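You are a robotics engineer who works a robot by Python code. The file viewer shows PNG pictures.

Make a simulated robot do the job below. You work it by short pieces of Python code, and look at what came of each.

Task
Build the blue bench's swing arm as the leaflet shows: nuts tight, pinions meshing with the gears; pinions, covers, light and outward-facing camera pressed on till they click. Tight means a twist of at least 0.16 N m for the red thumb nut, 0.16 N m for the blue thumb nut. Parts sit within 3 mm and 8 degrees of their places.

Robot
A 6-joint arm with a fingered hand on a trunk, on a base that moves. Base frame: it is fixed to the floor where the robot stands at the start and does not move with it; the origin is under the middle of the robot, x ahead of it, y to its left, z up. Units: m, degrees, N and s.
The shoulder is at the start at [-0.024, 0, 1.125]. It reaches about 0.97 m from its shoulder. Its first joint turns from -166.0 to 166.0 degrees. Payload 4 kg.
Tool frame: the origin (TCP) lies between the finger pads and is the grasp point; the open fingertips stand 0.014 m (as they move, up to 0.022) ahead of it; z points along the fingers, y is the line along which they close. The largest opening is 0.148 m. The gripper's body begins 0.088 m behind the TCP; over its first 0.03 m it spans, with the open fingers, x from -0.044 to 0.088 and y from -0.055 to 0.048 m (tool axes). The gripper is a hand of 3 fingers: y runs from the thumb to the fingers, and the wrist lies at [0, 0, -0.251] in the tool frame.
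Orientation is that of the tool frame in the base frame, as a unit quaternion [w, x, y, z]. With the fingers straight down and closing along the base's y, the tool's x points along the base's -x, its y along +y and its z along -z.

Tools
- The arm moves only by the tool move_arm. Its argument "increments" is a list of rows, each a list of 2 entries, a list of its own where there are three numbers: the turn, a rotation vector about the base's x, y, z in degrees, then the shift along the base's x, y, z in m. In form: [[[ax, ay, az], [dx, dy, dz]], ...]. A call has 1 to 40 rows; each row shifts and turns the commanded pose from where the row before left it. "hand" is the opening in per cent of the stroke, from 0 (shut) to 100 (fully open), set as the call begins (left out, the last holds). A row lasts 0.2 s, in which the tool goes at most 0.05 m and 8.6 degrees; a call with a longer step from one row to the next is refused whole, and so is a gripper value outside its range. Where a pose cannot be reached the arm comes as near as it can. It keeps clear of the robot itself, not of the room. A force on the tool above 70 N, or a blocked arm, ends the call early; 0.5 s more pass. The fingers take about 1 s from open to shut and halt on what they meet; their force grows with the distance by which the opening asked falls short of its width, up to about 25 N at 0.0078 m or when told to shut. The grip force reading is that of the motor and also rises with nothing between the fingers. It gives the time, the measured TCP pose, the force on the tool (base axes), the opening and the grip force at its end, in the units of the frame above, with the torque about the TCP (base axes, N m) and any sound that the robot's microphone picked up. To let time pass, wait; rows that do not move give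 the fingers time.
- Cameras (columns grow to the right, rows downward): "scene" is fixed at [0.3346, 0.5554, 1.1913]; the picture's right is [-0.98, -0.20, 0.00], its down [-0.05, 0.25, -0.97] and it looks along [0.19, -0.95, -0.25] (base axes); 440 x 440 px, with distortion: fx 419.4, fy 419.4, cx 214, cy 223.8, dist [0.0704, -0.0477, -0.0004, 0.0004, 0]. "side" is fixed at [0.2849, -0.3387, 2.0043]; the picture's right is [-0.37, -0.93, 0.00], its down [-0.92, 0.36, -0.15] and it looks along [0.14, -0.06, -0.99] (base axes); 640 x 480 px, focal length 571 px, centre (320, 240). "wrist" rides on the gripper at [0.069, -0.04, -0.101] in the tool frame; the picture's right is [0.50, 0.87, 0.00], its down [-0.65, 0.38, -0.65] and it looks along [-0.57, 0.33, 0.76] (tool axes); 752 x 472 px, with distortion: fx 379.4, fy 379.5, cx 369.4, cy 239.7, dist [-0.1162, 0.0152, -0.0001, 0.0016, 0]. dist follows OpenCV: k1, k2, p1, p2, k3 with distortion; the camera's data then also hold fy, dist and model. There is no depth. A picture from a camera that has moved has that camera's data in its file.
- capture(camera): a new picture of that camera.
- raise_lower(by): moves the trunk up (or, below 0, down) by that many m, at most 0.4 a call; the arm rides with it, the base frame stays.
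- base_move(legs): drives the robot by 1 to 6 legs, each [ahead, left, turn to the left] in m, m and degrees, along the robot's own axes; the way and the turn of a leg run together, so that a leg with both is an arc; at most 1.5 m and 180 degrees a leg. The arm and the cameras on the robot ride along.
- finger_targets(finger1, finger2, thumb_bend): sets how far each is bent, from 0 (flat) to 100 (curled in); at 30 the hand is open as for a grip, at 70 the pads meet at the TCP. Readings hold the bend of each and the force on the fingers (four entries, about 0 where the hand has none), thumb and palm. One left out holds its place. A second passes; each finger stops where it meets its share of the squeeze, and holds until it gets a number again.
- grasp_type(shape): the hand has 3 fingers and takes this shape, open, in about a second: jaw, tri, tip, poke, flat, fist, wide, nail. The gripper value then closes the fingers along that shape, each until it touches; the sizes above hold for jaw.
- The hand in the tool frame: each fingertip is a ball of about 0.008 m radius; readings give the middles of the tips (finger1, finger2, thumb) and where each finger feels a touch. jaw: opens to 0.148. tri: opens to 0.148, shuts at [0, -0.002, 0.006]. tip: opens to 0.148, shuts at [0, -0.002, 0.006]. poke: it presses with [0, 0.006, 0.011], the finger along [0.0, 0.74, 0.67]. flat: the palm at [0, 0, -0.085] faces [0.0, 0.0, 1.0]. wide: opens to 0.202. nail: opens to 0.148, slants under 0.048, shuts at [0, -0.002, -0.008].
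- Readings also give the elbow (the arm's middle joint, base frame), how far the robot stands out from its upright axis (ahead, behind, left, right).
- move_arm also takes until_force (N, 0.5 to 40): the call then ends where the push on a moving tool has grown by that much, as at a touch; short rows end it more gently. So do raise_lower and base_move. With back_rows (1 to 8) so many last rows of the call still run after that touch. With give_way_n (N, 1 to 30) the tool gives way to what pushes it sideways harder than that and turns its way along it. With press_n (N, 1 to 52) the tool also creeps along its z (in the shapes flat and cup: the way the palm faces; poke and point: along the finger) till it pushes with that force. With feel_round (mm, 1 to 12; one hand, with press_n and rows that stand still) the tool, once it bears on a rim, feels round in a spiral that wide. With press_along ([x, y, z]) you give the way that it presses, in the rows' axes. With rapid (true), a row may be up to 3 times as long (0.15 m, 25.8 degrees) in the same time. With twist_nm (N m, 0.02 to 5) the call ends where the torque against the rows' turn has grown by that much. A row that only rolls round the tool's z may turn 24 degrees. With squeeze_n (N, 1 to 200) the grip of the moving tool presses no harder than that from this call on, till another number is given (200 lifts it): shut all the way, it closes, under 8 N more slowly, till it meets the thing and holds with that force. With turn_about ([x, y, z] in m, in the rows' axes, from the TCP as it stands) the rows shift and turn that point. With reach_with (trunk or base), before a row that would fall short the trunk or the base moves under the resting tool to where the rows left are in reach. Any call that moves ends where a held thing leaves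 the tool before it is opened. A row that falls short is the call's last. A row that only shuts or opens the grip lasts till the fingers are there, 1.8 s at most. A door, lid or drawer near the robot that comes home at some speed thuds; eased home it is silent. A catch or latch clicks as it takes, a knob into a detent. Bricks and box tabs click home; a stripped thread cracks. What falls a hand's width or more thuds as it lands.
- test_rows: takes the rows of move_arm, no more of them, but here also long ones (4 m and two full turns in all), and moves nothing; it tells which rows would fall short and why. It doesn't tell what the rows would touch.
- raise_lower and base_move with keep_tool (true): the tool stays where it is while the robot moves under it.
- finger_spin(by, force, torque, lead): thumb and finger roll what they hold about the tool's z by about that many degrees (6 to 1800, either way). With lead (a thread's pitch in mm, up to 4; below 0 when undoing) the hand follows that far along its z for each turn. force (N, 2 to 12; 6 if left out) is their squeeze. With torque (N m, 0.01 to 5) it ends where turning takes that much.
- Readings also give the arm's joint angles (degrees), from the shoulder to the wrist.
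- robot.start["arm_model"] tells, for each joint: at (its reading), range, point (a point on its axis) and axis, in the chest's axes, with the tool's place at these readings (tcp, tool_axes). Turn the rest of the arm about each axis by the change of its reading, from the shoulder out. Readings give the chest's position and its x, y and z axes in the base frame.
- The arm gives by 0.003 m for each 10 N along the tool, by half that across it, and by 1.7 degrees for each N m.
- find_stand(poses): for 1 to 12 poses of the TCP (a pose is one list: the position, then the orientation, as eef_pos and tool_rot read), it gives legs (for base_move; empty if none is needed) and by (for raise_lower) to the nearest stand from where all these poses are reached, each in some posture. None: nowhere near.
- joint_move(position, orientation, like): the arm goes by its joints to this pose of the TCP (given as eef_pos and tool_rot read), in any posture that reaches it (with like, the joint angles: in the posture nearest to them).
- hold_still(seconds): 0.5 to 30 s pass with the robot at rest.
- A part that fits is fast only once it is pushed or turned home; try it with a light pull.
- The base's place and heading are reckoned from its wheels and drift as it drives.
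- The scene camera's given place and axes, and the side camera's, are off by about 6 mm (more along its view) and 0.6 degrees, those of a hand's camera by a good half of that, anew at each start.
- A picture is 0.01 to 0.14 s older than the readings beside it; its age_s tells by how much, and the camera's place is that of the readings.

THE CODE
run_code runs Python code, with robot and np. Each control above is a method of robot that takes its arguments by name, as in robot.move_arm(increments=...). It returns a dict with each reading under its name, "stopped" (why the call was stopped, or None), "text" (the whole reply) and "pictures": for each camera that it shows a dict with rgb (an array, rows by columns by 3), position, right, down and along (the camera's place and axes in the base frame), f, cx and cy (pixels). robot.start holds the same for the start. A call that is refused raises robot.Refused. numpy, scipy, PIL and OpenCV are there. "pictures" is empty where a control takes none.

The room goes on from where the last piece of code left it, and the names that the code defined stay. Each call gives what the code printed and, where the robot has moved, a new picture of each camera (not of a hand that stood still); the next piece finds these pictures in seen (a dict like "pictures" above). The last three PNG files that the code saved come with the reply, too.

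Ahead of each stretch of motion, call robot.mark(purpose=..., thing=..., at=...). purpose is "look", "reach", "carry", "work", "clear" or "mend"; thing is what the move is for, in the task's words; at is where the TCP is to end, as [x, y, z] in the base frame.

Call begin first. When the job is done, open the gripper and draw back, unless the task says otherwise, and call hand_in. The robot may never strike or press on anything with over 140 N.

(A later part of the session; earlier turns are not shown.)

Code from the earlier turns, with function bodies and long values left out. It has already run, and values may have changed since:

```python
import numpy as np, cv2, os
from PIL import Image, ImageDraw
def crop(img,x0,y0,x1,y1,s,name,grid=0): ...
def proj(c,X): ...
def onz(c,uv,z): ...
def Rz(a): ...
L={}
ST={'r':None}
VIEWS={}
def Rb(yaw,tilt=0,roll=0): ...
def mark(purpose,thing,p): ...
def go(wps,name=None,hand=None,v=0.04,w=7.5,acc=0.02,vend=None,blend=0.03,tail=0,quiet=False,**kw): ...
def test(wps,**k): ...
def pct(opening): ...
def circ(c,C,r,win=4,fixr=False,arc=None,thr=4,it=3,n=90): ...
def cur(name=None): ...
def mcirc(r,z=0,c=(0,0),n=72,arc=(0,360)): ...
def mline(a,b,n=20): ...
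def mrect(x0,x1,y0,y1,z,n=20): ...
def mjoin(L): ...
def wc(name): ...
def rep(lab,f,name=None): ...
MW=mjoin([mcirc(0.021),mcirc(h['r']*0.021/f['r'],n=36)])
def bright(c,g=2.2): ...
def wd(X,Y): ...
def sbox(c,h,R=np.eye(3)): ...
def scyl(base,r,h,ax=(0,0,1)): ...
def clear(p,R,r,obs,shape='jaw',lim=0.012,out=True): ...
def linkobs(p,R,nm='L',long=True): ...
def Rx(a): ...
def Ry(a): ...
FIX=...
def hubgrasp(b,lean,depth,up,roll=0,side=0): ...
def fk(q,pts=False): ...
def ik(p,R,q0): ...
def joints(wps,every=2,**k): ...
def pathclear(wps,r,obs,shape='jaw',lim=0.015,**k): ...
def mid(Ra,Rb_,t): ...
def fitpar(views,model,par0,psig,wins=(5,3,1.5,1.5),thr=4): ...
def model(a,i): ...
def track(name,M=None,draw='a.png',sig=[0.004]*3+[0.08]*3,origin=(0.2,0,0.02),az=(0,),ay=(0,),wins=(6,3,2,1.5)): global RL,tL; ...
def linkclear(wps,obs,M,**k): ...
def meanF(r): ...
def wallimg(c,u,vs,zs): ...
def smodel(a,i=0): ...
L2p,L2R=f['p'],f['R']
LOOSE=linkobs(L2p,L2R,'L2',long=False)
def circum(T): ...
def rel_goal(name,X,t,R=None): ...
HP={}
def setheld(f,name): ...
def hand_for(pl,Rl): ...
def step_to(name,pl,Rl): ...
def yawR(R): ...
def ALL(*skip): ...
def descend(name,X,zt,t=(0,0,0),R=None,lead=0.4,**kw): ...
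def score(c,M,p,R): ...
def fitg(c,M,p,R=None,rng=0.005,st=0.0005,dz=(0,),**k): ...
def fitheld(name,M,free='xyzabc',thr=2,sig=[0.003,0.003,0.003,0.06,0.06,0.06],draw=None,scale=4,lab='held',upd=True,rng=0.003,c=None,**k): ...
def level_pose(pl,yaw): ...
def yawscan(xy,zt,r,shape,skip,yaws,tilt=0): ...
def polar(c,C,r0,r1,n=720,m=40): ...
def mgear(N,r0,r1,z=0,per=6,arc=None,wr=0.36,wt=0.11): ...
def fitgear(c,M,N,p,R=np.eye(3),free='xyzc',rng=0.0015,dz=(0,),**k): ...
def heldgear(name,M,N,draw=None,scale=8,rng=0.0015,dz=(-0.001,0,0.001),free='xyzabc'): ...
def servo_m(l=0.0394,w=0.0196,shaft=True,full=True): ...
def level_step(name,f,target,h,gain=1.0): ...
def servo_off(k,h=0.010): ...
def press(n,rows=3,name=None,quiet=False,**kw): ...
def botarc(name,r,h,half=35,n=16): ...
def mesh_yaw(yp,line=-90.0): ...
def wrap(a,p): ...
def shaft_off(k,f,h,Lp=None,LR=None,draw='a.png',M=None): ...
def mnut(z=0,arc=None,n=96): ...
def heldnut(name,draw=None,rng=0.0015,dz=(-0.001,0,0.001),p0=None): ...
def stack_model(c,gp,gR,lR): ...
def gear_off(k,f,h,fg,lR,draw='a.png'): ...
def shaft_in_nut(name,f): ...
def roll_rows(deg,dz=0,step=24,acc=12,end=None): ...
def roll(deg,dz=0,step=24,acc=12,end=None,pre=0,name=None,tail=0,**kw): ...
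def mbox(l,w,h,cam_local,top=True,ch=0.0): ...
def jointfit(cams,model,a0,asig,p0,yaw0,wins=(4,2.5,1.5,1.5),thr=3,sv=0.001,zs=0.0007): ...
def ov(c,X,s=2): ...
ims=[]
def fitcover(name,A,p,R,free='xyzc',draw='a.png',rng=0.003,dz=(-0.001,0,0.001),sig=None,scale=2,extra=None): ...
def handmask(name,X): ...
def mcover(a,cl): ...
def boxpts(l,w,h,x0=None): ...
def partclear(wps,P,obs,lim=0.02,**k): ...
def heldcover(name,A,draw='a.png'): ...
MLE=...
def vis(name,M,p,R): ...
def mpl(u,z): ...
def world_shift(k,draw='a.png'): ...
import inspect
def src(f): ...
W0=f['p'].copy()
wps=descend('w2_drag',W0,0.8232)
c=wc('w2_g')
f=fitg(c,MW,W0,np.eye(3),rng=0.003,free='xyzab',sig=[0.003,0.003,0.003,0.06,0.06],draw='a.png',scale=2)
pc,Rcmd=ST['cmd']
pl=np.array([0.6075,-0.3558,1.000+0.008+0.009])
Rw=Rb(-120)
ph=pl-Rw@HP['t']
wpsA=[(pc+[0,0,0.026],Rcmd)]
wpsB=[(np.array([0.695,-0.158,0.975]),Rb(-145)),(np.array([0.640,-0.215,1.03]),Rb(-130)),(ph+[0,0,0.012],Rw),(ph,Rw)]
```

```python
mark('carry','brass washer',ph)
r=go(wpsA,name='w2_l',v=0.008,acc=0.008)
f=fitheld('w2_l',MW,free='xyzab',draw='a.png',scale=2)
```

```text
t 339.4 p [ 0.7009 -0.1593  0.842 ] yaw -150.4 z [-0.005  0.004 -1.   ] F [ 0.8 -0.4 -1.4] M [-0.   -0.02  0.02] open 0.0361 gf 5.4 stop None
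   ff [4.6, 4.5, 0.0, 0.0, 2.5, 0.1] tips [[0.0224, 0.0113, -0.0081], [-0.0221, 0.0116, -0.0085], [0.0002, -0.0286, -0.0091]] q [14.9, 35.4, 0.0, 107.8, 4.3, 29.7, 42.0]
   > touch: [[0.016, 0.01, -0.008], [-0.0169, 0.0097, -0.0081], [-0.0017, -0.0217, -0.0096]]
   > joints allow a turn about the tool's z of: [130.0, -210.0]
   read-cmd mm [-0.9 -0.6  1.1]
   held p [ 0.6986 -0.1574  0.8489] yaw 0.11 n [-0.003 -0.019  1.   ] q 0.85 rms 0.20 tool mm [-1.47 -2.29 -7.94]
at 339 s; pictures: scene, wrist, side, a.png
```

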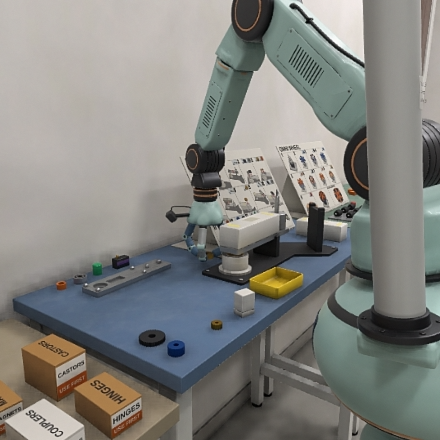

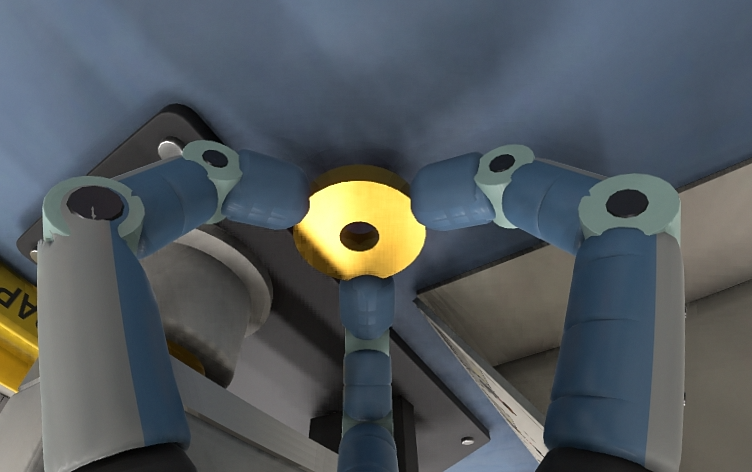

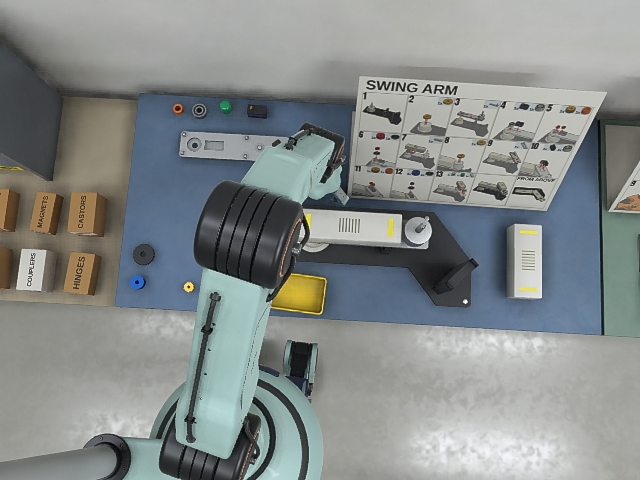

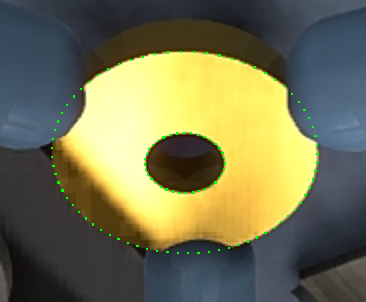

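```python
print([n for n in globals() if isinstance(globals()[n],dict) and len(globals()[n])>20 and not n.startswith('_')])
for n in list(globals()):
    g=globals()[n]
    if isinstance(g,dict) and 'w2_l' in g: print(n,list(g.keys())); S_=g
print(S_['w2_l'].keys() if isinstance(S_['w2_l'],dict) else type(S_['w2_l']))
```

```text
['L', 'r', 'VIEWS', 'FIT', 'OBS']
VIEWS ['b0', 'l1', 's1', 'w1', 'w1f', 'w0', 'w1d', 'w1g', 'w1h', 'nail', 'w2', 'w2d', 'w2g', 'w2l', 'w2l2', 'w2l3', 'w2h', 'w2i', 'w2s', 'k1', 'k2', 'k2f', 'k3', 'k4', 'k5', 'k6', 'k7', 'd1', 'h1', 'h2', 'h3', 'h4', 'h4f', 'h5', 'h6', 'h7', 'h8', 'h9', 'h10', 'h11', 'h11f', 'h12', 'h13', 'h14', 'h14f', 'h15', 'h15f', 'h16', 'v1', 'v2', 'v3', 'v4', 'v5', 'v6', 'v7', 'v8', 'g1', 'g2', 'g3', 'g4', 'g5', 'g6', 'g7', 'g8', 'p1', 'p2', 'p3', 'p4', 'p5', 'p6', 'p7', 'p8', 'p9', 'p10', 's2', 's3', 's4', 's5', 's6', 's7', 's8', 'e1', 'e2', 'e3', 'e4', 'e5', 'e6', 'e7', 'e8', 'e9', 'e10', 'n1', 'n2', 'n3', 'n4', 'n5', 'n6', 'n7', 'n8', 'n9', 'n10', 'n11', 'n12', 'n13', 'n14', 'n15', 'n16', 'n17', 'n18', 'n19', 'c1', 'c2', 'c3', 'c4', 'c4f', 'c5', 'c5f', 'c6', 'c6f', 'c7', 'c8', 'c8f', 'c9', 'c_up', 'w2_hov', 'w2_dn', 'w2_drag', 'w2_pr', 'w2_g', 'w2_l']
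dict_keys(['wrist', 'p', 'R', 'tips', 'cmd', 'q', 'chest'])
at 339 s; pictures: none, as the robot has not moved
```

```python
for k in ['w2g','w2l','w2l2','w2l3','w2h','w2i','w2_g','w2_l']:
    p,R=cur(k)
    f_=fitg(wc(k),MW,p+R@np.array([0,0,-0.008]),np.eye(3),rng=0.005,dz=(-0.002,0,0.002),free='xyzab',sig=[0.003,0.003,0.003,0.06,0.06],thr=2); rep(k,f_,k); print('      tips',np.round(np.array(VIEWS[k]['tips'])*1000,1).tolist())
```

```text
w2g p [0.7243 0.1954 0.827 ] yaw 0.00 n [ 0.    -0.002  1.   ] q 0.90 rms 0.20 tool mm [-0.5  -1.47 -9.42]
      tips [[21.4, 12.8, -9.2], [-22.1, 13.1, -9.3], [-0.3, -27.1, -9.8]]
   w2l p [0.7241 0.195  0.8464] yaw -0.02 n [0.033 0.024 0.999] q 0.85 rms 0.14 tool mm [-0.49 -1.21 -7.25]
      tips [[21.2, 13.1, -7.8], [-22.4, 14.4, -9.5], [0.1, -26.6, -8.2]]
   w2l2 p [0.7241 0.195  0.8465] yaw -0.02 n [0.032 0.023 0.999] q 0.87 rms 0.17 tool mm [-0.43 -1.25 -7.33]
      tips [[21.2, 13.1, -7.8], [-22.4, 14.4, -9.5], [0.1, -26.6, -8.2]]
   w2l3 p [0.7242 0.1949 0.8465] yaw -0.01 n [0.014 0.017 1.   ] q 0.85 rms 0.19 tool mm [-0.68 -1.12 -7.5 ]
      tips [[20.2, 13.8, -8.0], [-22.4, 14.4, -9.5], [0.1, -26.6, -8.2]]
   w2h p [ 0.6047 -0.1559  0.9557] yaw -0.01 n [0.022 0.012 1.   ] q 0.88 rms 0.23 tool mm [-0.58 -0.94 -7.19]
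      tips [[20.9, 13.7, -8.3], [-20.7, 13.9, -8.8], [-0.2, -26.3, -8.3]]
   w2i p [ 0.6066 -0.1574  0.9255] yaw -0.01 n [0.02 0.01 1.  ] q 0.78 rms 0.21 tool mm [-0.37 -1.05 -7.46]
      tips [[20.9, 13.7, -8.3], [-20.7, 13.9, -8.8], [-0.2, -26.3, -8.3]]
   w2_g p [ 0.6988 -0.1572  0.8275] yaw 0.00 n [-0.003  0.005  1.   ] q 0.86 rms 0.18 tool mm [-1.83 -2.73 -9.27]
      tips [[20.7, 11.6, -9.3], [-22.3, 10.6, -8.2], [-0.2, -29.7, -9.2]]
   w2_l p [ 0.6986 -0.1575  0.8488] yaw -0.00 n [-0.002 -0.018  1.   ] q 0.84 rms 0.20 tool mm [-1.52 -2.25 -7.86]
      tips [[22.4, 11.3, -8.1], [-22.1, 11.6, -8.5], [0.2, -28.6, -9.1]]
at 339 s; pictures: none, as the robot has not moved
```

```python
ph=pl-Rw@HP['t']
wpsB=[(np.array([0.697,-0.158,0.975]),Rb(-145)),(np.array([0.640,-0.215,1.03]),Rb(-130)),(ph+[0,0,0.014],Rw),(ph,Rw)]
r=go(wpsB,name='w2_h')
f=fitheld('w2_h',MW,free='xyzab',draw='a.png',scale=2)
```

```text
t 342.3 p [ 0.6084 -0.3546  1.0091] yaw -120.4 z [-0.005  0.009 -1.   ] F [ 0.7 -0.5 -1.6] M [0. 0. 0.] open 0.0353 gf 4.9 stop None
   ff [4.3, 5.2, 0.0, 0.0, 2.7, 0.0] tips [[0.0214, 0.0124, -0.0088], [-0.0221, 0.0116, -0.0085], [0.0002, -0.0286, -0.0091]] q [42.2, 20.7, 0.0, 101.7, 6.7, 52.7, -15.6]
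   > touch: [[0.0156, 0.0102, -0.0084], [-0.0172, 0.0089, -0.0086], [-0.0021, -0.0218, -0.0094]]
   > joints allow a turn about the tool's z of: [180.0, -150.0]
   read-cmd mm [-1.8  1.   0. ]
   held p [ 0.6071 -0.355   1.0166] yaw 30.08 n [ 0.02  -0.017  1.   ] q 0.89 rms 0.20 tool mm [-1.66 -2.14 -7.67]
at 342 s; pictures: scene, wrist, side, a.png
```

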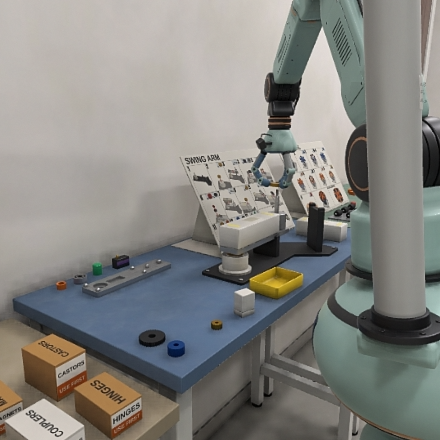

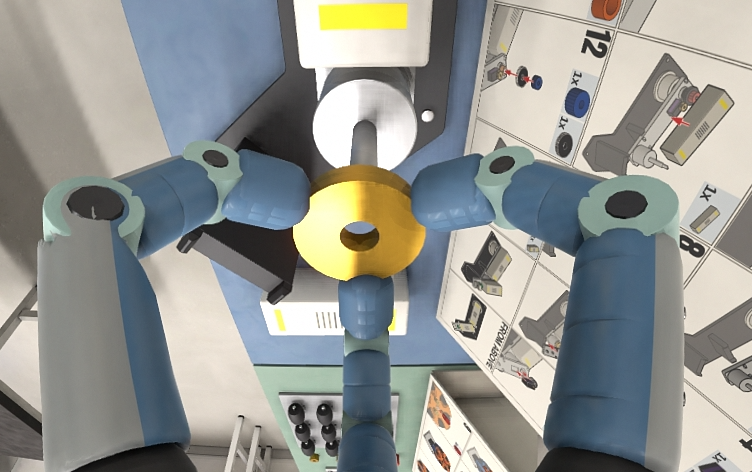

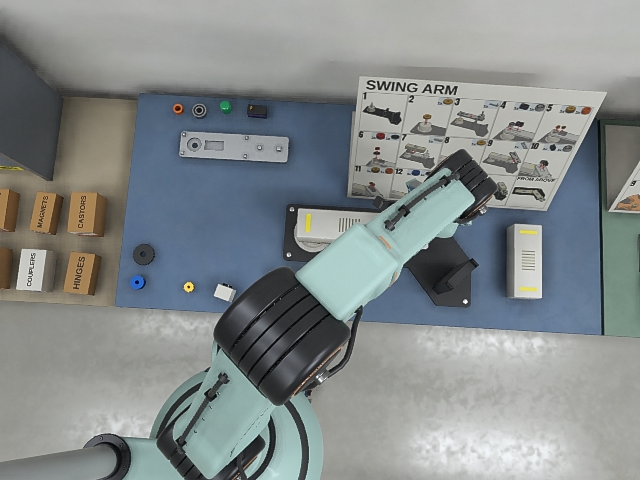

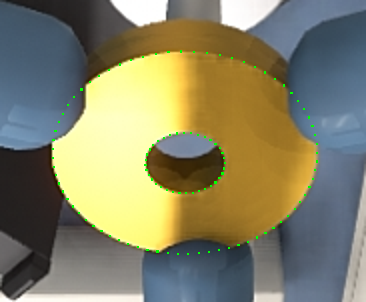

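```python
c=wc('w2_h')
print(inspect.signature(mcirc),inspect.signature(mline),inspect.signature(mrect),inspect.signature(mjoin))
print([ (a.shape) for a in MLE], np.round(MLE[0][::12]*1000,1).tolist())
cc_=circ(c,np.array([0.6075,-0.3558,0.9343]),0.026,win=5); print(cc_ if not isinstance(cc_,dict) else {k:v for k,v in cc_.items() if k in('C','r','rms','q')})
crop(c['rgb'],290,40,450,200,5,'a.png')
```

```text
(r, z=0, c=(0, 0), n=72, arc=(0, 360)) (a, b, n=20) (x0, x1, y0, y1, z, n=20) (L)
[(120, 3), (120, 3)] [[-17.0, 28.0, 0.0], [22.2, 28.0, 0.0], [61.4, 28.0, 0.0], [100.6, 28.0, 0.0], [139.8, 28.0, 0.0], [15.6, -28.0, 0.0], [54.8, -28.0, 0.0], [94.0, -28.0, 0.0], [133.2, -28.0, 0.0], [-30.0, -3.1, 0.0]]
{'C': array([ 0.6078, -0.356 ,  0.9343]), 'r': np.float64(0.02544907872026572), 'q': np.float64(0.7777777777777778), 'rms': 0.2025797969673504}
at 342 s; pictures: a.png
```

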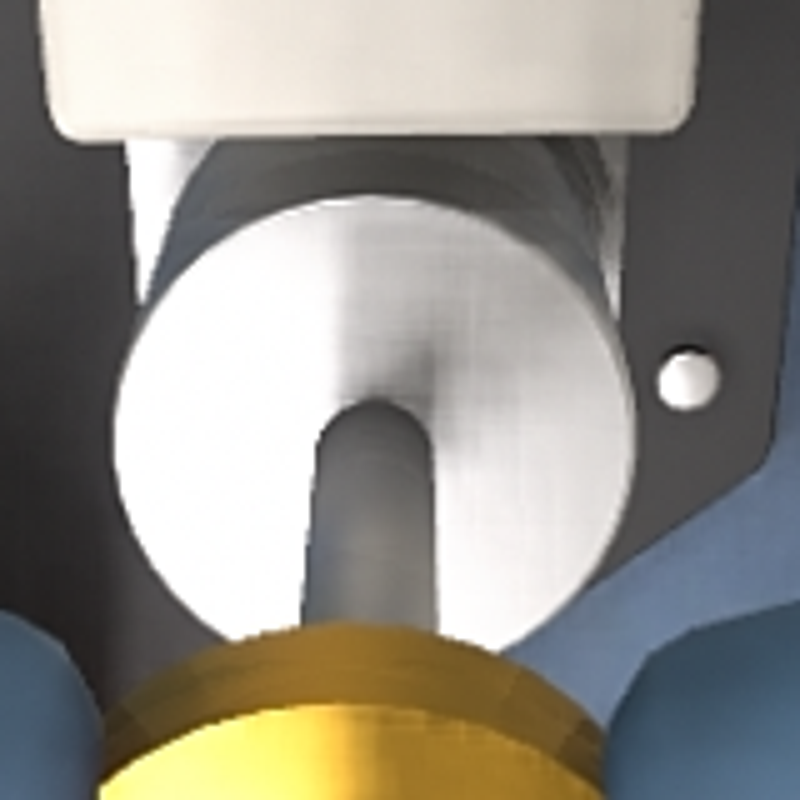

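```python
H2=np.array([0.6077,-0.3559,0.9343])
pc,Rcmd=ST['cmd']
d=H2-(f['p']-0.008*f['R'][:,2]); d[2]=0; print(d*1000)
mark('carry','brass washer',[pc[0]+d[0],pc[1]+d[1],0.935])
r=go([(pc+d+[0,0,-0.004],Rcmd),(pc+d+[0,0,-0.022],Rcmd)],name='w2_i',until_force=2.5,v=0.005,acc=0.005)
f=fitheld('w2_i',MW,free='xyzab',draw='a.png',scale=3)
cc_=circ(wc('w2_i'),H2,0.02545,win=4,fixr=True); print(cc_['C'],cc_['q'],cc_['rms'])
```

```text
[ 0.7738 -1.0821  0.    ]
t 344.0 p [ 0.6103 -0.3556  0.9879] yaw -120.5 z [-0.005  0.009 -1.   ] F [ 0.2 -0.6 -0.8] M [ 0.04 -0.04  0.  ] open 0.0358 gf 4.8 stop None
   ff [5.0, 5.5, 0.0, 0.0, 2.3, 0.0] tips [[0.0209, 0.011, -0.0075], [-0.0217, 0.0122, -0.0094], [-0.0005, -0.0291, -0.0077]] q [41.9, 22.7, 0.0, 102.8, 7.0, 49.6, -15.7]
   > touch: [[0.0151, 0.0107, -0.0083], [-0.0169, 0.0091, -0.0079], [-0.0022, -0.0225, -0.0087]]
   > joints allow a turn about the tool's z of: [180.0, -150.0]
   read-cmd mm [-0.7  1.1  0.8]
   held p [ 0.6082 -0.3546  0.9945] yaw 30.11 n [-0.002  0.009  1.   ] q 0.84 rms 0.23 tool mm [-1.35 -2.6  -7.97]
[ 0.6084 -0.3558  0.9343] 0.5666666666666667 0.2292209440036329
at 344 s; pictures: scene, wrist, side, a.png
```

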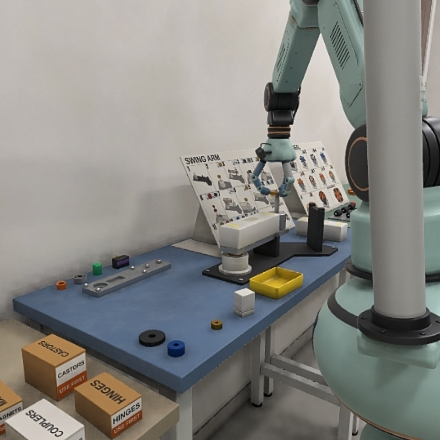

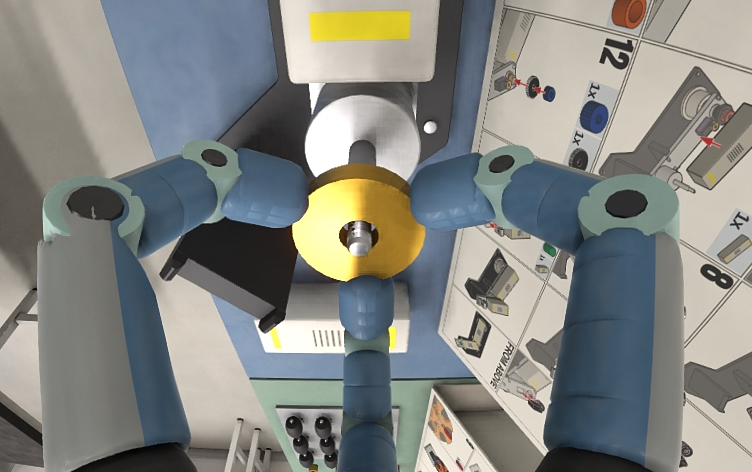

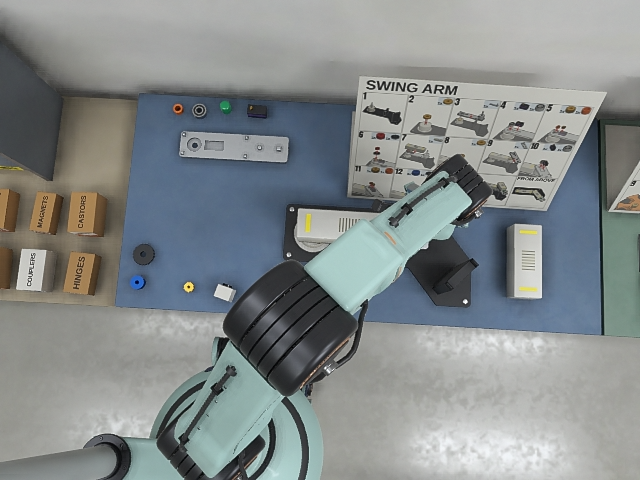

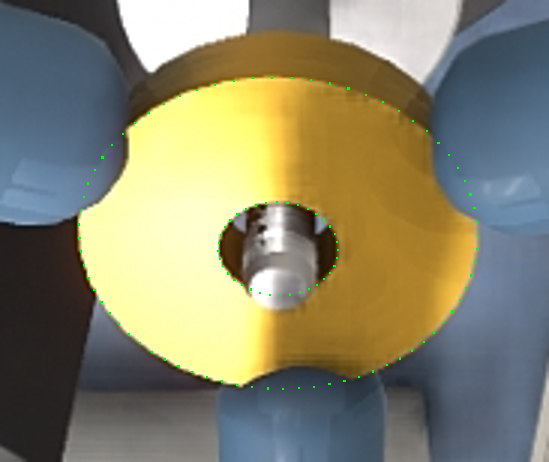

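```python
pc,Rcmd=ST['cmd']
d=np.array([0.0001,-0.0008,0])
r=go([(pc+d+[0,0,-0.005],Rcmd),(pc+d+[0,0,-0.055],Rcmd)],name='w2_s',until_force=3,v=0.01,acc=0.005)
f=fitheld('w2_s',MW,free='xyzab',draw='a.png',scale=3)
```

```text
t 347.1 p [ 0.6106 -0.3571  0.935 ] yaw -120.5 z [-0.005  0.009 -1.   ] F [-0.6  0.1  1. ] M [0.   0.02 0.04] open 0.0361 gf 5.4 stop stopped in row 8: the force on the tool changed by as much as was asked; the commanded pose now lies on the row's line, as far along as the tool got
   ff [4.9, 5.3, 0.0, 0.1, 2.7, 0.1] tips [[0.0209, 0.011, -0.0075], [-0.0217, 0.0121, -0.0077], [-0.0005, -0.0291, -0.0077]] q [41.4, 27.8, 0.0, 104.4, 7.7, 42.9, -16.4]
   > touch: [[0.0162, 0.01, -0.0072], [-0.0171, 0.0087, -0.0078], [-0.002, -0.0234, -0.009]]
   > joints allow a turn about the tool's z of: [180.0, -150.0]
   > stopped in row 8: the force on the tool changed by as much as was asked; the commanded pose now lies on the row's line, as far along as the tool got
   read-cmd mm [0. 0. 0.]
   held p [ 0.6076 -0.3569  0.9424] yaw 30.21 n [-0.    -0.001  1.   ] q 0.79 rms 0.26 tool mm [-1.65 -2.84 -8.22]
at 347 s; pictures: scene, wrist, side, a.png
```

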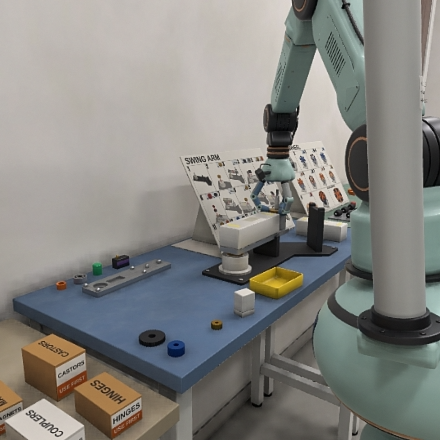

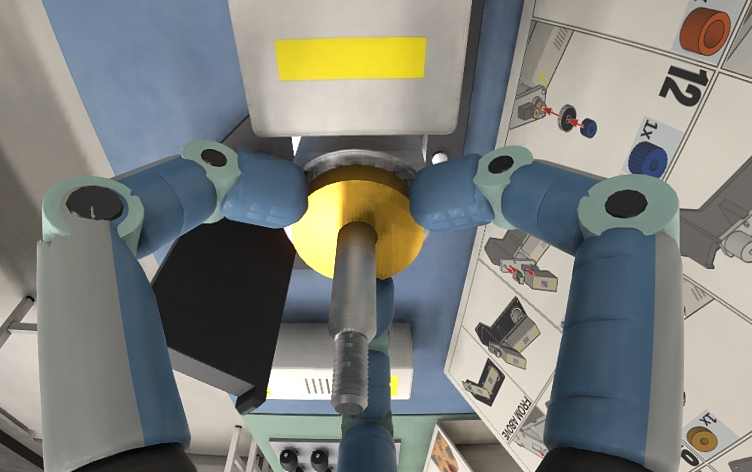

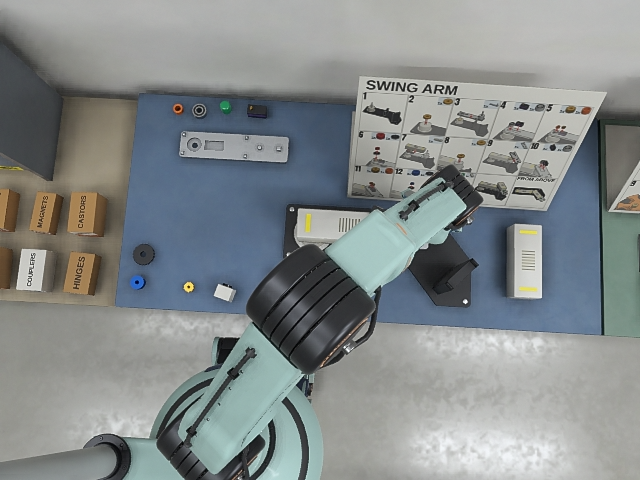

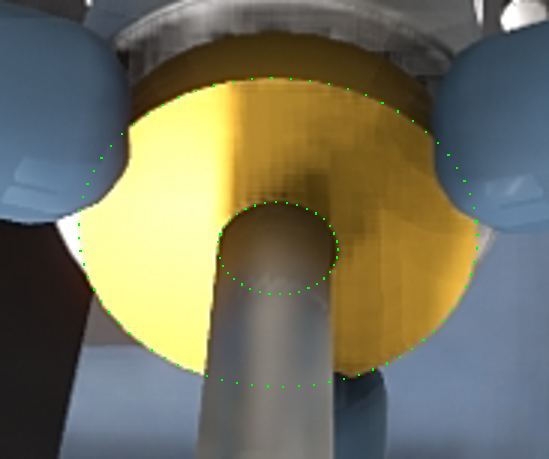

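```python
for k in ['k1','k2','k2f','k3','k4','k5','k6','k7','d1']:
    p,R=cur(k); print(k,np.round(p,4),round(yawR(R),1),np.round(np.array(VIEWS[k]['tips'])*1000,1).tolist())
from PIL import Image
ims=[wc(k)['rgb'] for k in ['k2','k3','k4','k5','k6','k7']]
Image.fromarray(np.vstack([np.hstack(ims[0:2]),np.hstack(ims[2:4]),np.hstack(ims[4:6])])).save('a.png')
print(type(L), list(L.keys())[:40])
```

```text
k1 [0.6574 0.1092 0.9644] 90.2 [[69.1, 40.0, 6.2], [-68.8, 40.2, 6.2], [0.2, -79.6, 6.3]]
k2 [0.6592 0.1065 0.8633] 90.6 [[49.2, 28.6, 6.9], [-50.1, 28.8, 6.7], [-0.1, -59.6, 6.0]]
Traceback (most recent call last):
  File "code194", line 2, in <module>
    p,R=cur(k); print(k,np.round(p,4),round(yawR(R),1),np.round(np.array(VIEWS[k]['tips'])*1000,1).tolist())
        ~~~^^^
  File "code24", line 4, in cur
    c=camB(robot.capture(camera='wrist')['pictures']['wrist']) if name is None else VIEWS[name]['wrist']
                                                                                    ~~~~~~~~~~~^^^^^^^^^
KeyError: 'wrist'
at 347 s; pictures: none, as the robot has not moved
```

```python
from PIL import Image
for k in ['k1','k2','k3','k4','k5','k6','k7','d1']:
    try:
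        p,R=cur(k); print(k,np.round(p,4),round(yawR(R),1),np.round(np.array(VIEWS[k]['tips'])*1000,1).tolist())
    except Exception as e: print(k,e)
ims=[wc(k)['rgb'] for k in ['k2','k3','k4','k5','k6','k7']]
Image.fromarray(np.vstack([np.hstack(ims[0:2]),np.hstack(ims[2:4]),np.hstack(ims[4:6])])).save('a.png')
print(type(L), list(L.keys())[:40])
print(ST['r'].keys())
```

```text
k1 [0.6574 0.1092 0.9644] 90.2 [[69.1, 40.0, 6.2], [-68.8, 40.2, 6.2], [0.2, -79.6, 6.3]]
k2 [0.6592 0.1065 0.8633] 90.6 [[49.2, 28.6, 6.9], [-50.1, 28.8, 6.7], [-0.1, -59.6, 6.0]]
k3 [0.6601 0.1066 0.8342] 90.5 [[18.3, 15.6, 2.0], [-16.1, 15.4, 1.3], [0.5, -49.1, 6.0]]
k4 [0.6535 0.1071 0.8391] 90.6 [[38.7, 22.0, 6.1], [-36.9, 21.9, 6.5], [-0.3, -44.7, 12.1]]
k5 [0.6527 0.107  0.8337] 90.6 [[26.1, 20.0, 5.3], [-25.0, 19.9, 4.3], [-0.5, -47.1, 5.5]]
k6 [0.6528 0.1076 0.8441] 90.5 [[32.9, 20.8, 6.3], [-31.9, 19.6, 4.8], [-0.5, -47.1, 5.5]]
k7 [ 0.5513 -0.2798  0.9646] -86.8 [[35.8, 20.1, 5.9], [-36.4, 20.1, 6.0], [0.0, -40.6, 6.3]]
d1 [ 0.5513 -0.2798  0.9646] -86.8 [[35.8, 20.1, 5.9], [-36.4, 20.1, 6.0], [0.0, -40.6, 6.3]]
<class 'dict'> ['red', 'blue', 'gearB', 'gearA', 'wash1', 'wash2', 'pin1', 'pin2', 'sp1', 'sp2', 'brg1', 'brg2', 'light', 'shaft1top', 'shaft1base', 'shaft2top', 'benchNL', 'benchFL', 'coverS', 'coverL', 'cam', 'servo1', 'servo2', 'leafTL', 'leafTR', 'leafBR']
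dict_keys(['stopped', 'text', 't', 'eef_pos', 'tool_rot', 'wrist_force', 'moment', 'opening', 'gripper_force', 'shape', 'bend', 'finger forces', 'fingertips', 'touch', 'joint angles', 'elbow', "joints allow a turn about the tool's z of", 'trunk travel left (down, up)', 'robot x, y, heading', 'stands out', 'chest position', 'chest axes', 'stopped in row 8', 'pictures'])
at 347 s; pictures: a.png
```

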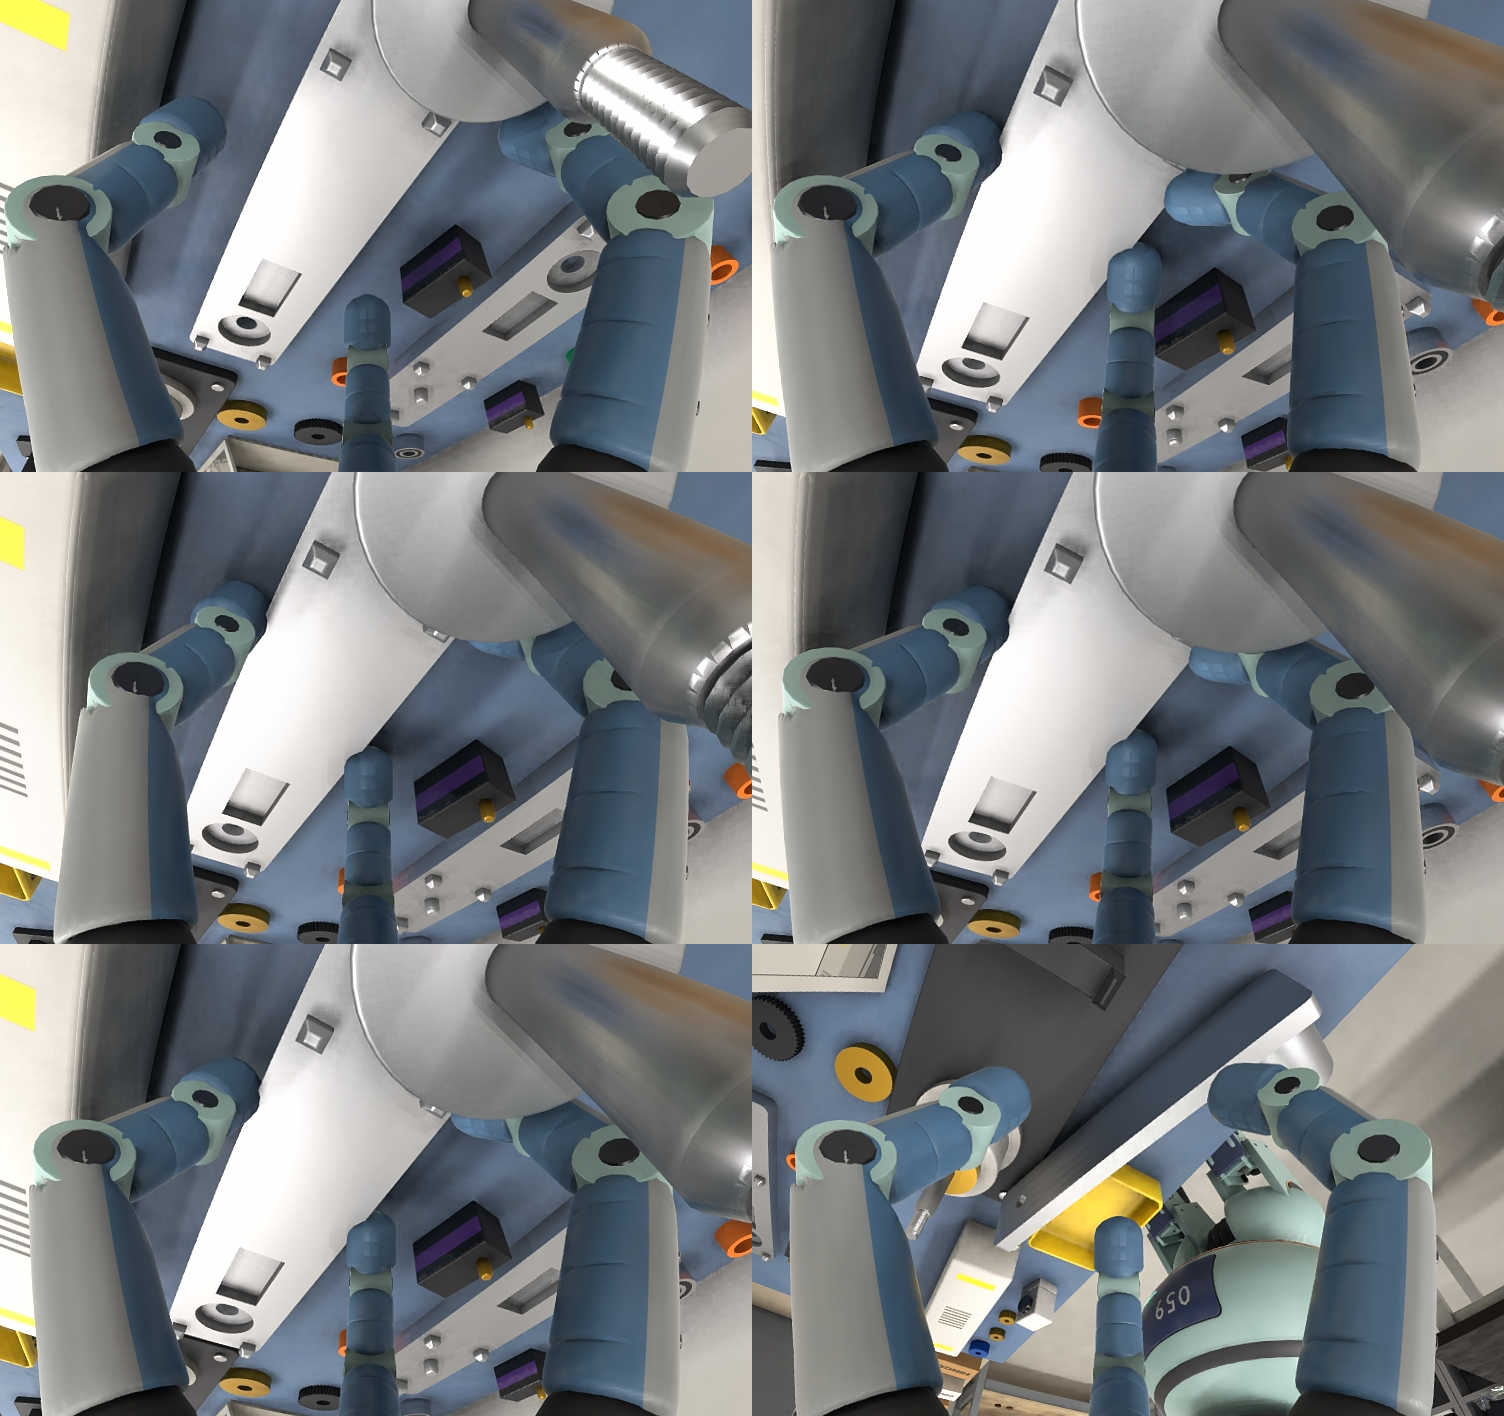

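```python
for k in ['w1d','w1g','w1h','h4','h5','h6','h7','h8','h9','h10','h12','h14','h15','v3','v4','v5','c3','c4','c5','c6','c8']:
    try:
        T=np.array(VIEWS[k]['tips'])*1000; p,R=cur(k)
        print(k,np.round(p,4),'r',np.round(np.hypot(T[:,0],T[:,1]),1),'z',np.round(T[:,2],1),'xy',np.round(T[:2,:2],1).tolist())
    except Exception as e: print(k,e)
print(ST['r']['bend'],ST['r']['shape'])
for j in robot.start['arm_model']['joints'] if 'joints' in robot.start['arm_model'] else robot.start['arm_model'].items(): print(j)
```

```text
w1d [0.7938 0.1889 0.8349] r [37.3 36.6 37.4] z [5.6 5.8 6.2] xy [[32.1, 18.9], [-31.9, 17.9]]
w1g [0.794  0.1891 0.8346] r [26.4 26.  23.9] z [4.3 5.8 4.6] xy [[23.1, 12.7], [-21.9, 14.0]]
w1h [0.7013 0.0035 0.98  ] r [13.9 13.8 15.6] z [6.8 5.5 6.6] xy [[11.8, 7.4], [-11.9, 7.0]]
h4 [ 0.4628 -0.3243  0.8836] r [32.8 35.1 21.7] z [5.6 5.3 3.6] xy [[29.6, 14.1], [-29.6, 18.8]]
h5 [ 0.4609 -0.3245  0.8839] r [32.6 36.  20.1] z [4.7 5.2 4.7] xy [[28.1, 16.5], [-31.1, 18.1]]
h6 [ 0.4625 -0.3243  0.8611] r [39.4 40.4 39.2] z [5.9 6.5 5.4] xy [[34.0, 19.9], [-34.8, 20.6]]
h7 [ 0.4617 -0.3225  0.8468] r [31.2 30.3 33. ] z [6.3 5.2 5. ] xy [[26.8, 16.0], [-26.1, 15.3]]
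h8 [ 0.4849 -0.3453  0.9359] r [31.  30.8 29.9] z [4.8 6.3 4.8] xy [[26.4, 16.2], [-26.4, 15.9]]
h9 [ 0.61   -0.3529  0.9861] r [31.  30.9 29.9] z [4.7 6.3 4.8] xy [[26.3, 16.4], [-26.3, 16.3]]
h10 [ 0.607  -0.3554  0.9585] r [31.  30.9 29.9] z [4.7 6.3 4.8] xy [[26.3, 16.4], [-26.3, 16.3]]
h12 [ 0.61   -0.3549  0.9506] r [32.6 29.7 30.2] z [5.8 3.6 6. ] xy [[28.0, 16.7], [-25.3, 15.6]]
h14 [ 0.6083 -0.3553  0.9321] r [31.2 30.3 30.8] z [5.6 5.5 5.7] xy [[26.5, 16.5], [-25.9, 15.8]]
h15 [ 0.6084 -0.3552  0.9236] r [31.2 29.9 30.8] z [5.6 5.4 5.7] xy [[26.5, 16.5], [-25.2, 16.0]]
v3 [0.7279 0.0749 0.8452] r [15.6 14.2 22.2] z [2.7 3.2 5.1] xy [[11.9, 10.1], [-11.3, 8.6]]
v4 [ 0.6142 -0.1982  0.92  ] r [13.5 12.1 21.8] z [2.4 2.8 5.6] xy [[9.1, 10.0], [-8.8, 8.3]]
v5 [ 0.6151 -0.1976  0.9143] r [13.5 12.1 21.8] z [2.4 2.8 5.6] xy [[9.1, 10.0], [-8.8, 8.3]]
c3 [0.5592 0.045  0.8803] r [37.8 36.2 47.9] z [4.5 5.5 6.1] xy [[31.9, 20.3], [-30.7, 19.2]]
c4 [ 0.6222 -0.2221  0.9818] r [37.8 36.2 47.9] z [4.5 5.5 6.1] xy [[31.9, 20.3], [-30.7, 19.2]]
c5 [ 0.6224 -0.2238  0.9398] r [37.8 36.2 47.9] z [4.5 5.5 6.1] xy [[31.9, 20.3], [-30.7, 19.2]]
c6 [ 0.622  -0.2242  0.9316] r [37.5 36.2 47.9] z [4.6 5.5 6.1] xy [[32.4, 18.8], [-30.7, 19.2]]
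c8 [ 0.6221 -0.2238  0.9314] r [37.5 36.7 47.6] z [4.6 4.7 6.7] xy [[32.4, 18.8], [-31.1, 19.5]]
[66.0, 66.0, 51.0] nail
('at', [62.11, 6.16, 0.0, 103.33, 7.32, 67.09, -154.77])
('range', [[-164.0, 164.0], [-84.0, 118.0], [0.0, 0.0], [2.0, 147.0], [-164.0, 164.0], [-115.0, 115.0], [-172.0, 172.0]])
('point', [[0.03, 0.0, -0.1675], [0.03, 0.0, 0.0], [0.0356, -0.0107, 0.1117], [0.0665, -0.0689, 0.3682], [0.1212, -0.1723, 0.3671], [0.2249, -0.3681, 0.2887], [0.2341, -0.3681, 0.2193]])
('axis', [[0.0, 0.0, -1.0], [0.8838, 0.4679, 0.0], [0.0, 0.0, 0.0], [0.8838, 0.4679, 0.0], [0.441, -0.8332, -0.3336], [0.8965, 0.4265, 0.1201], [0.1328, 0.0, -0.9911]])
('slides', [False, False, False, False, False, False, False])
('tcp', [0.2581, -0.3681, 0.0402])
('tool_axes', [[-0.9911, -0.0002, -0.1328], [-0.0002, 1.0, -0.0001], [0.1328, 0.0, -0.9911]])
at 347 s; pictures: none, as the robot has not moved
```

```python
a=np.radians(-134.56); ex=np.array([np.cos(a),np.sin(a),0]); ey=np.array([-np.sin(a),np.cos(a),0])
def L2pt(x,y,z): return H2*[1,1,0]+ex*x+ey*y+np.array([0,0,z])
pts=[L2pt(x,y,z) for x in (0.107,0.123) for y in (-0.035,-0.029,0.029,0.035) for z in (0.9525,)]+[L2pt(x,y,0.9425) for x in (0.107,0.123) for y in (-0.029,0.029)]
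import cv2
outs=[]
for k,(x0,y0) in [('w2_h',(160,200)),('w2_i',(150,225)),('w2_s',(140,310))]:
    c=wc(k); im=cv2.resize(bright(c['rgb']) if False else (255*(c['rgb']/255.)**0.5).astype(np.uint8)[y0:y0+120,x0:x0+150],None,fx=5,fy=5,interpolation=cv2.INTER_CUBIC).copy()
    for P in pts:
        q=(np.array(proj(c,P)).ravel()[:2]-[x0,y0]+0.5)*5
        cv2.circle(im,(int(q[0]),int(q[1])),3,(0,255,0),-1)
    outs.append(im)
Image.fromarray(np.hstack(outs)).save('a.png')
```

```text
at 347 s; pictures: none, as the robot has not moved
```

```python
print([o.shape for o in outs])
Image.fromarray(np.hstack(outs[:2])).save('a.png'); Image.fromarray(outs[2]).save('b.png')
```

```text
[(600, 750, 3), (600, 750, 3), (600, 750, 3)]
at 347 s; pictures: a.png, b.png
```

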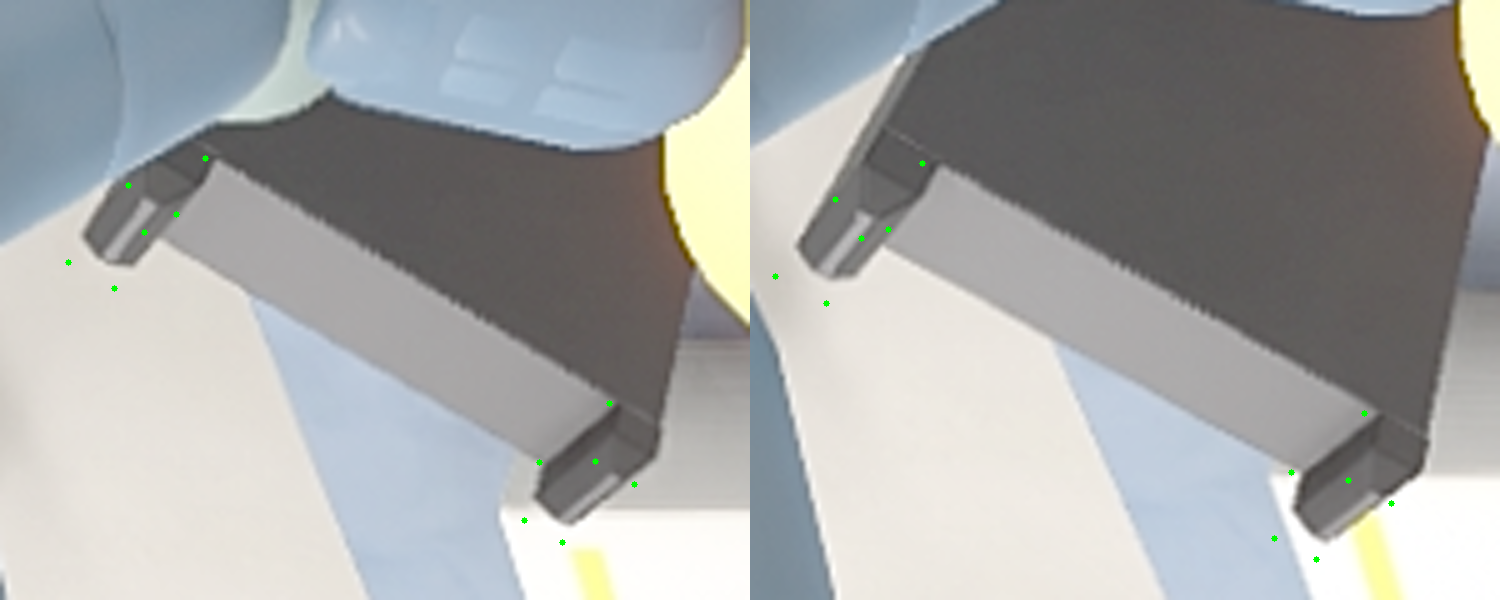

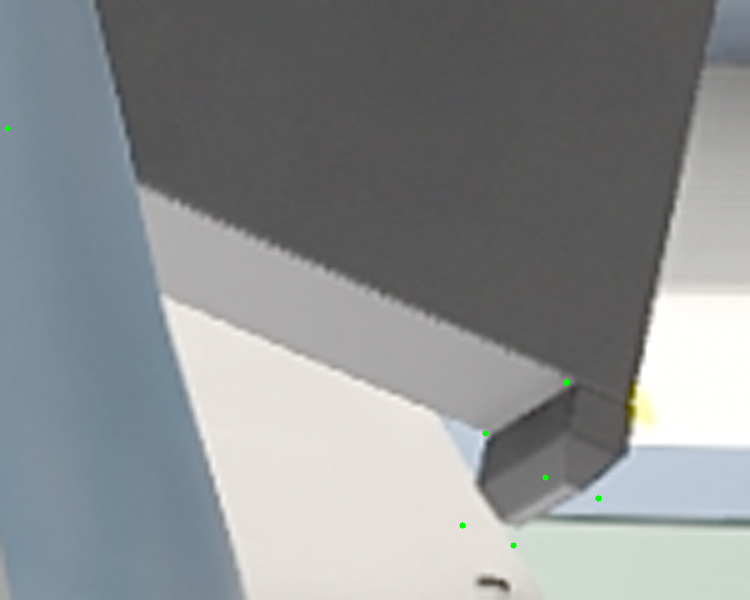

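```python
picks={'w2_h':((160,200),[(218,158),(619,404),(543,463),(163,238)]),'w2_i':((150,225),[(190,165),(628,415),(553,477),(136,245)]),'w2_s':((140,310),[(575,384),(488,435)])}
hubs={'w2_h':np.array([0.6078,-0.356,0]),'w2_i':np.array([0.6084,-0.3558,0]),'w2_s':np.array([0.6076,-0.3564,0])}
for k,(o,P) in picks.items():
    for q in P:
        uv=np.array(q)/5-0.5+o
        X=np.array(onz(wc(k),uv,0.9423)).ravel()-hubs[k]
        print(k,q,np.round([X@ex*1000,X@ey*1000],1))
```

```text
w2_h (218, 158) [106.1 -28. ]
w2_h (619, 404) [106.4  29.9]
w2_h (543, 463) [122.9  29.3]
w2_h (163, 238) [122.4 -27. ]
w2_i (190, 165) [106.6 -27.9]
w2_i (628, 415) [106.9  30. ]
w2_i (553, 477) [123.6  30.2]
w2_i (136, 245) [122.7 -26.8]
w2_s (575, 384) [106.6  29.7]
w2_s (488, 435) [123.1  29.3]
at 347 s; pictures: none, as the robot has not moved
```

```python
c=wc('w2_s'); p,R=cur('w2_s')
for rf,xc in [(40,0.058),(70,0.077),(77,0.071),(82,0.066)]:
    yf=rf*0.5e-3; rt=0.068-yf; yc=(yf-rt)/2
    out=[]
    for t in [(xc,yc,0.008),(xc,yc,0.002),(xc,yc,0.020),(xc,yc,0.050),(xc,yc,0.075),(xc+0.006,yc,0.008),(xc,yc-0.006,0.008)]:
        out.append(np.round(np.array(proj(c,p+R@np.array(t))).ravel()[:2]).tolist())
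    print(rf,xc,'rt',rt,out)
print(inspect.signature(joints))
```

```text
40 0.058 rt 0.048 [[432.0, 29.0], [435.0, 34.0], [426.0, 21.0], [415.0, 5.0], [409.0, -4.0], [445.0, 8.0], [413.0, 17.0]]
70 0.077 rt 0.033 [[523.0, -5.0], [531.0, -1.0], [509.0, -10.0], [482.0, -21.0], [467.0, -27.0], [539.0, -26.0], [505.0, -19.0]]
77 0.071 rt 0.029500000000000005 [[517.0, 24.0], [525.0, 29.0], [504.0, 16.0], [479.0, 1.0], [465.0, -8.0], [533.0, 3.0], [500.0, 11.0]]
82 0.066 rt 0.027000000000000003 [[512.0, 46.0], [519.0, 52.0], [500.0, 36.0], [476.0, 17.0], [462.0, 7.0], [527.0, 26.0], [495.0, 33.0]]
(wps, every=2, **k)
at 347 s; pictures: none, as the robot has not moved
```

```python
FIX['wash2']=scyl([0.6077,-0.3562,0.9343],0.021,0.008); LOOSE.pop('washD',None)
pc,Rcmd=ST['cmd']
print(L2p)
L2R=Rz(-89.72)
def hand_link(Lp,LR,xc=0.068,yc=0.003,ztop=0.002):
    yaw=yawR(LR); R=Rb(yaw)
    return Lp+LR@np.array([xc,0,0])-R@np.array([0,yc,ztop]),R
pg,Rg=hand_link(np.array(L2p),L2R); print(pg)
wpsA=[(pc+[0,0,0.03],Rcmd),(np.array([pc[0]-0.001,pc[1]+0.001,1.022]),Rcmd)]
pathclear(wpsA,0.033,ALL('L1hub','wash2'),shape='nail',lim=0.015)
wpsB=[(np.array([0.62,-0.25,1.025]),Rb(-112)),(np.array([0.70,-0.06,0.99]),Rb(-97)),(pg+[-0.003,-0.004,0.085],Rg),(pg+[0,0,0.028],Rg)]
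clear(wpsA[-1][0],Rcmd,0.082,ALL(),lim=0.03)
pathclear(wpsA[-1:]+wpsB,0.082,ALL('L1hub','wash2','L1sh','L1thr','cover1'),lim=0.03)
clear(pg,Rg,0.082,ALL('bench'),lim=0.03)
test(wpsA+wpsB+[(pg,Rg)])
L2Rt=Rz(-134.0); L2t=np.array([0.6077,-0.3560,0.9543])
pt,Rt=hand_link(L2t,L2Rt,yc=0.008); print(pt)
clear(pt,Rt,0.082,ALL(),lim=0.03)
```

```text
[0.7792 0.1124 0.8317]
[0.7765 0.0444 0.8337]
   path cover1 thdist 4.5 [ 0.611 -0.357  0.935]
   clr 
   path L2plate f1tip 18.4 [0.777 0.044 0.862]
   path servo2 f2tip 24.8 [0.777 0.044 0.862]
   path brg1 f1tip 25.3 [0.777 0.044 0.862]
   path bench f1tip 27.5 [0.777 0.044 0.862]
   clr L2plate:f1dist 0.1 brg1:f1dist 16.8 servo2:f2dist 22.7
18 every row is in reach
fingertips at the last pose, as now bent (base frame): [[0.742, -0.272, 0.841], [0.725, -0.312, 0.841], [0.696, -0.275, 0.841]]
[ 0.5547 -0.3994  0.9563]
   clr lip2b:f2dist 5.7 wash2:f1tip 6.5 sup2:f2tip 8.9 L1hub:f1tip 9.4 L1thr:f1mid 13.2 L1sh:f1mid 14.7
at 347 s; pictures: scene, wrist, side
```

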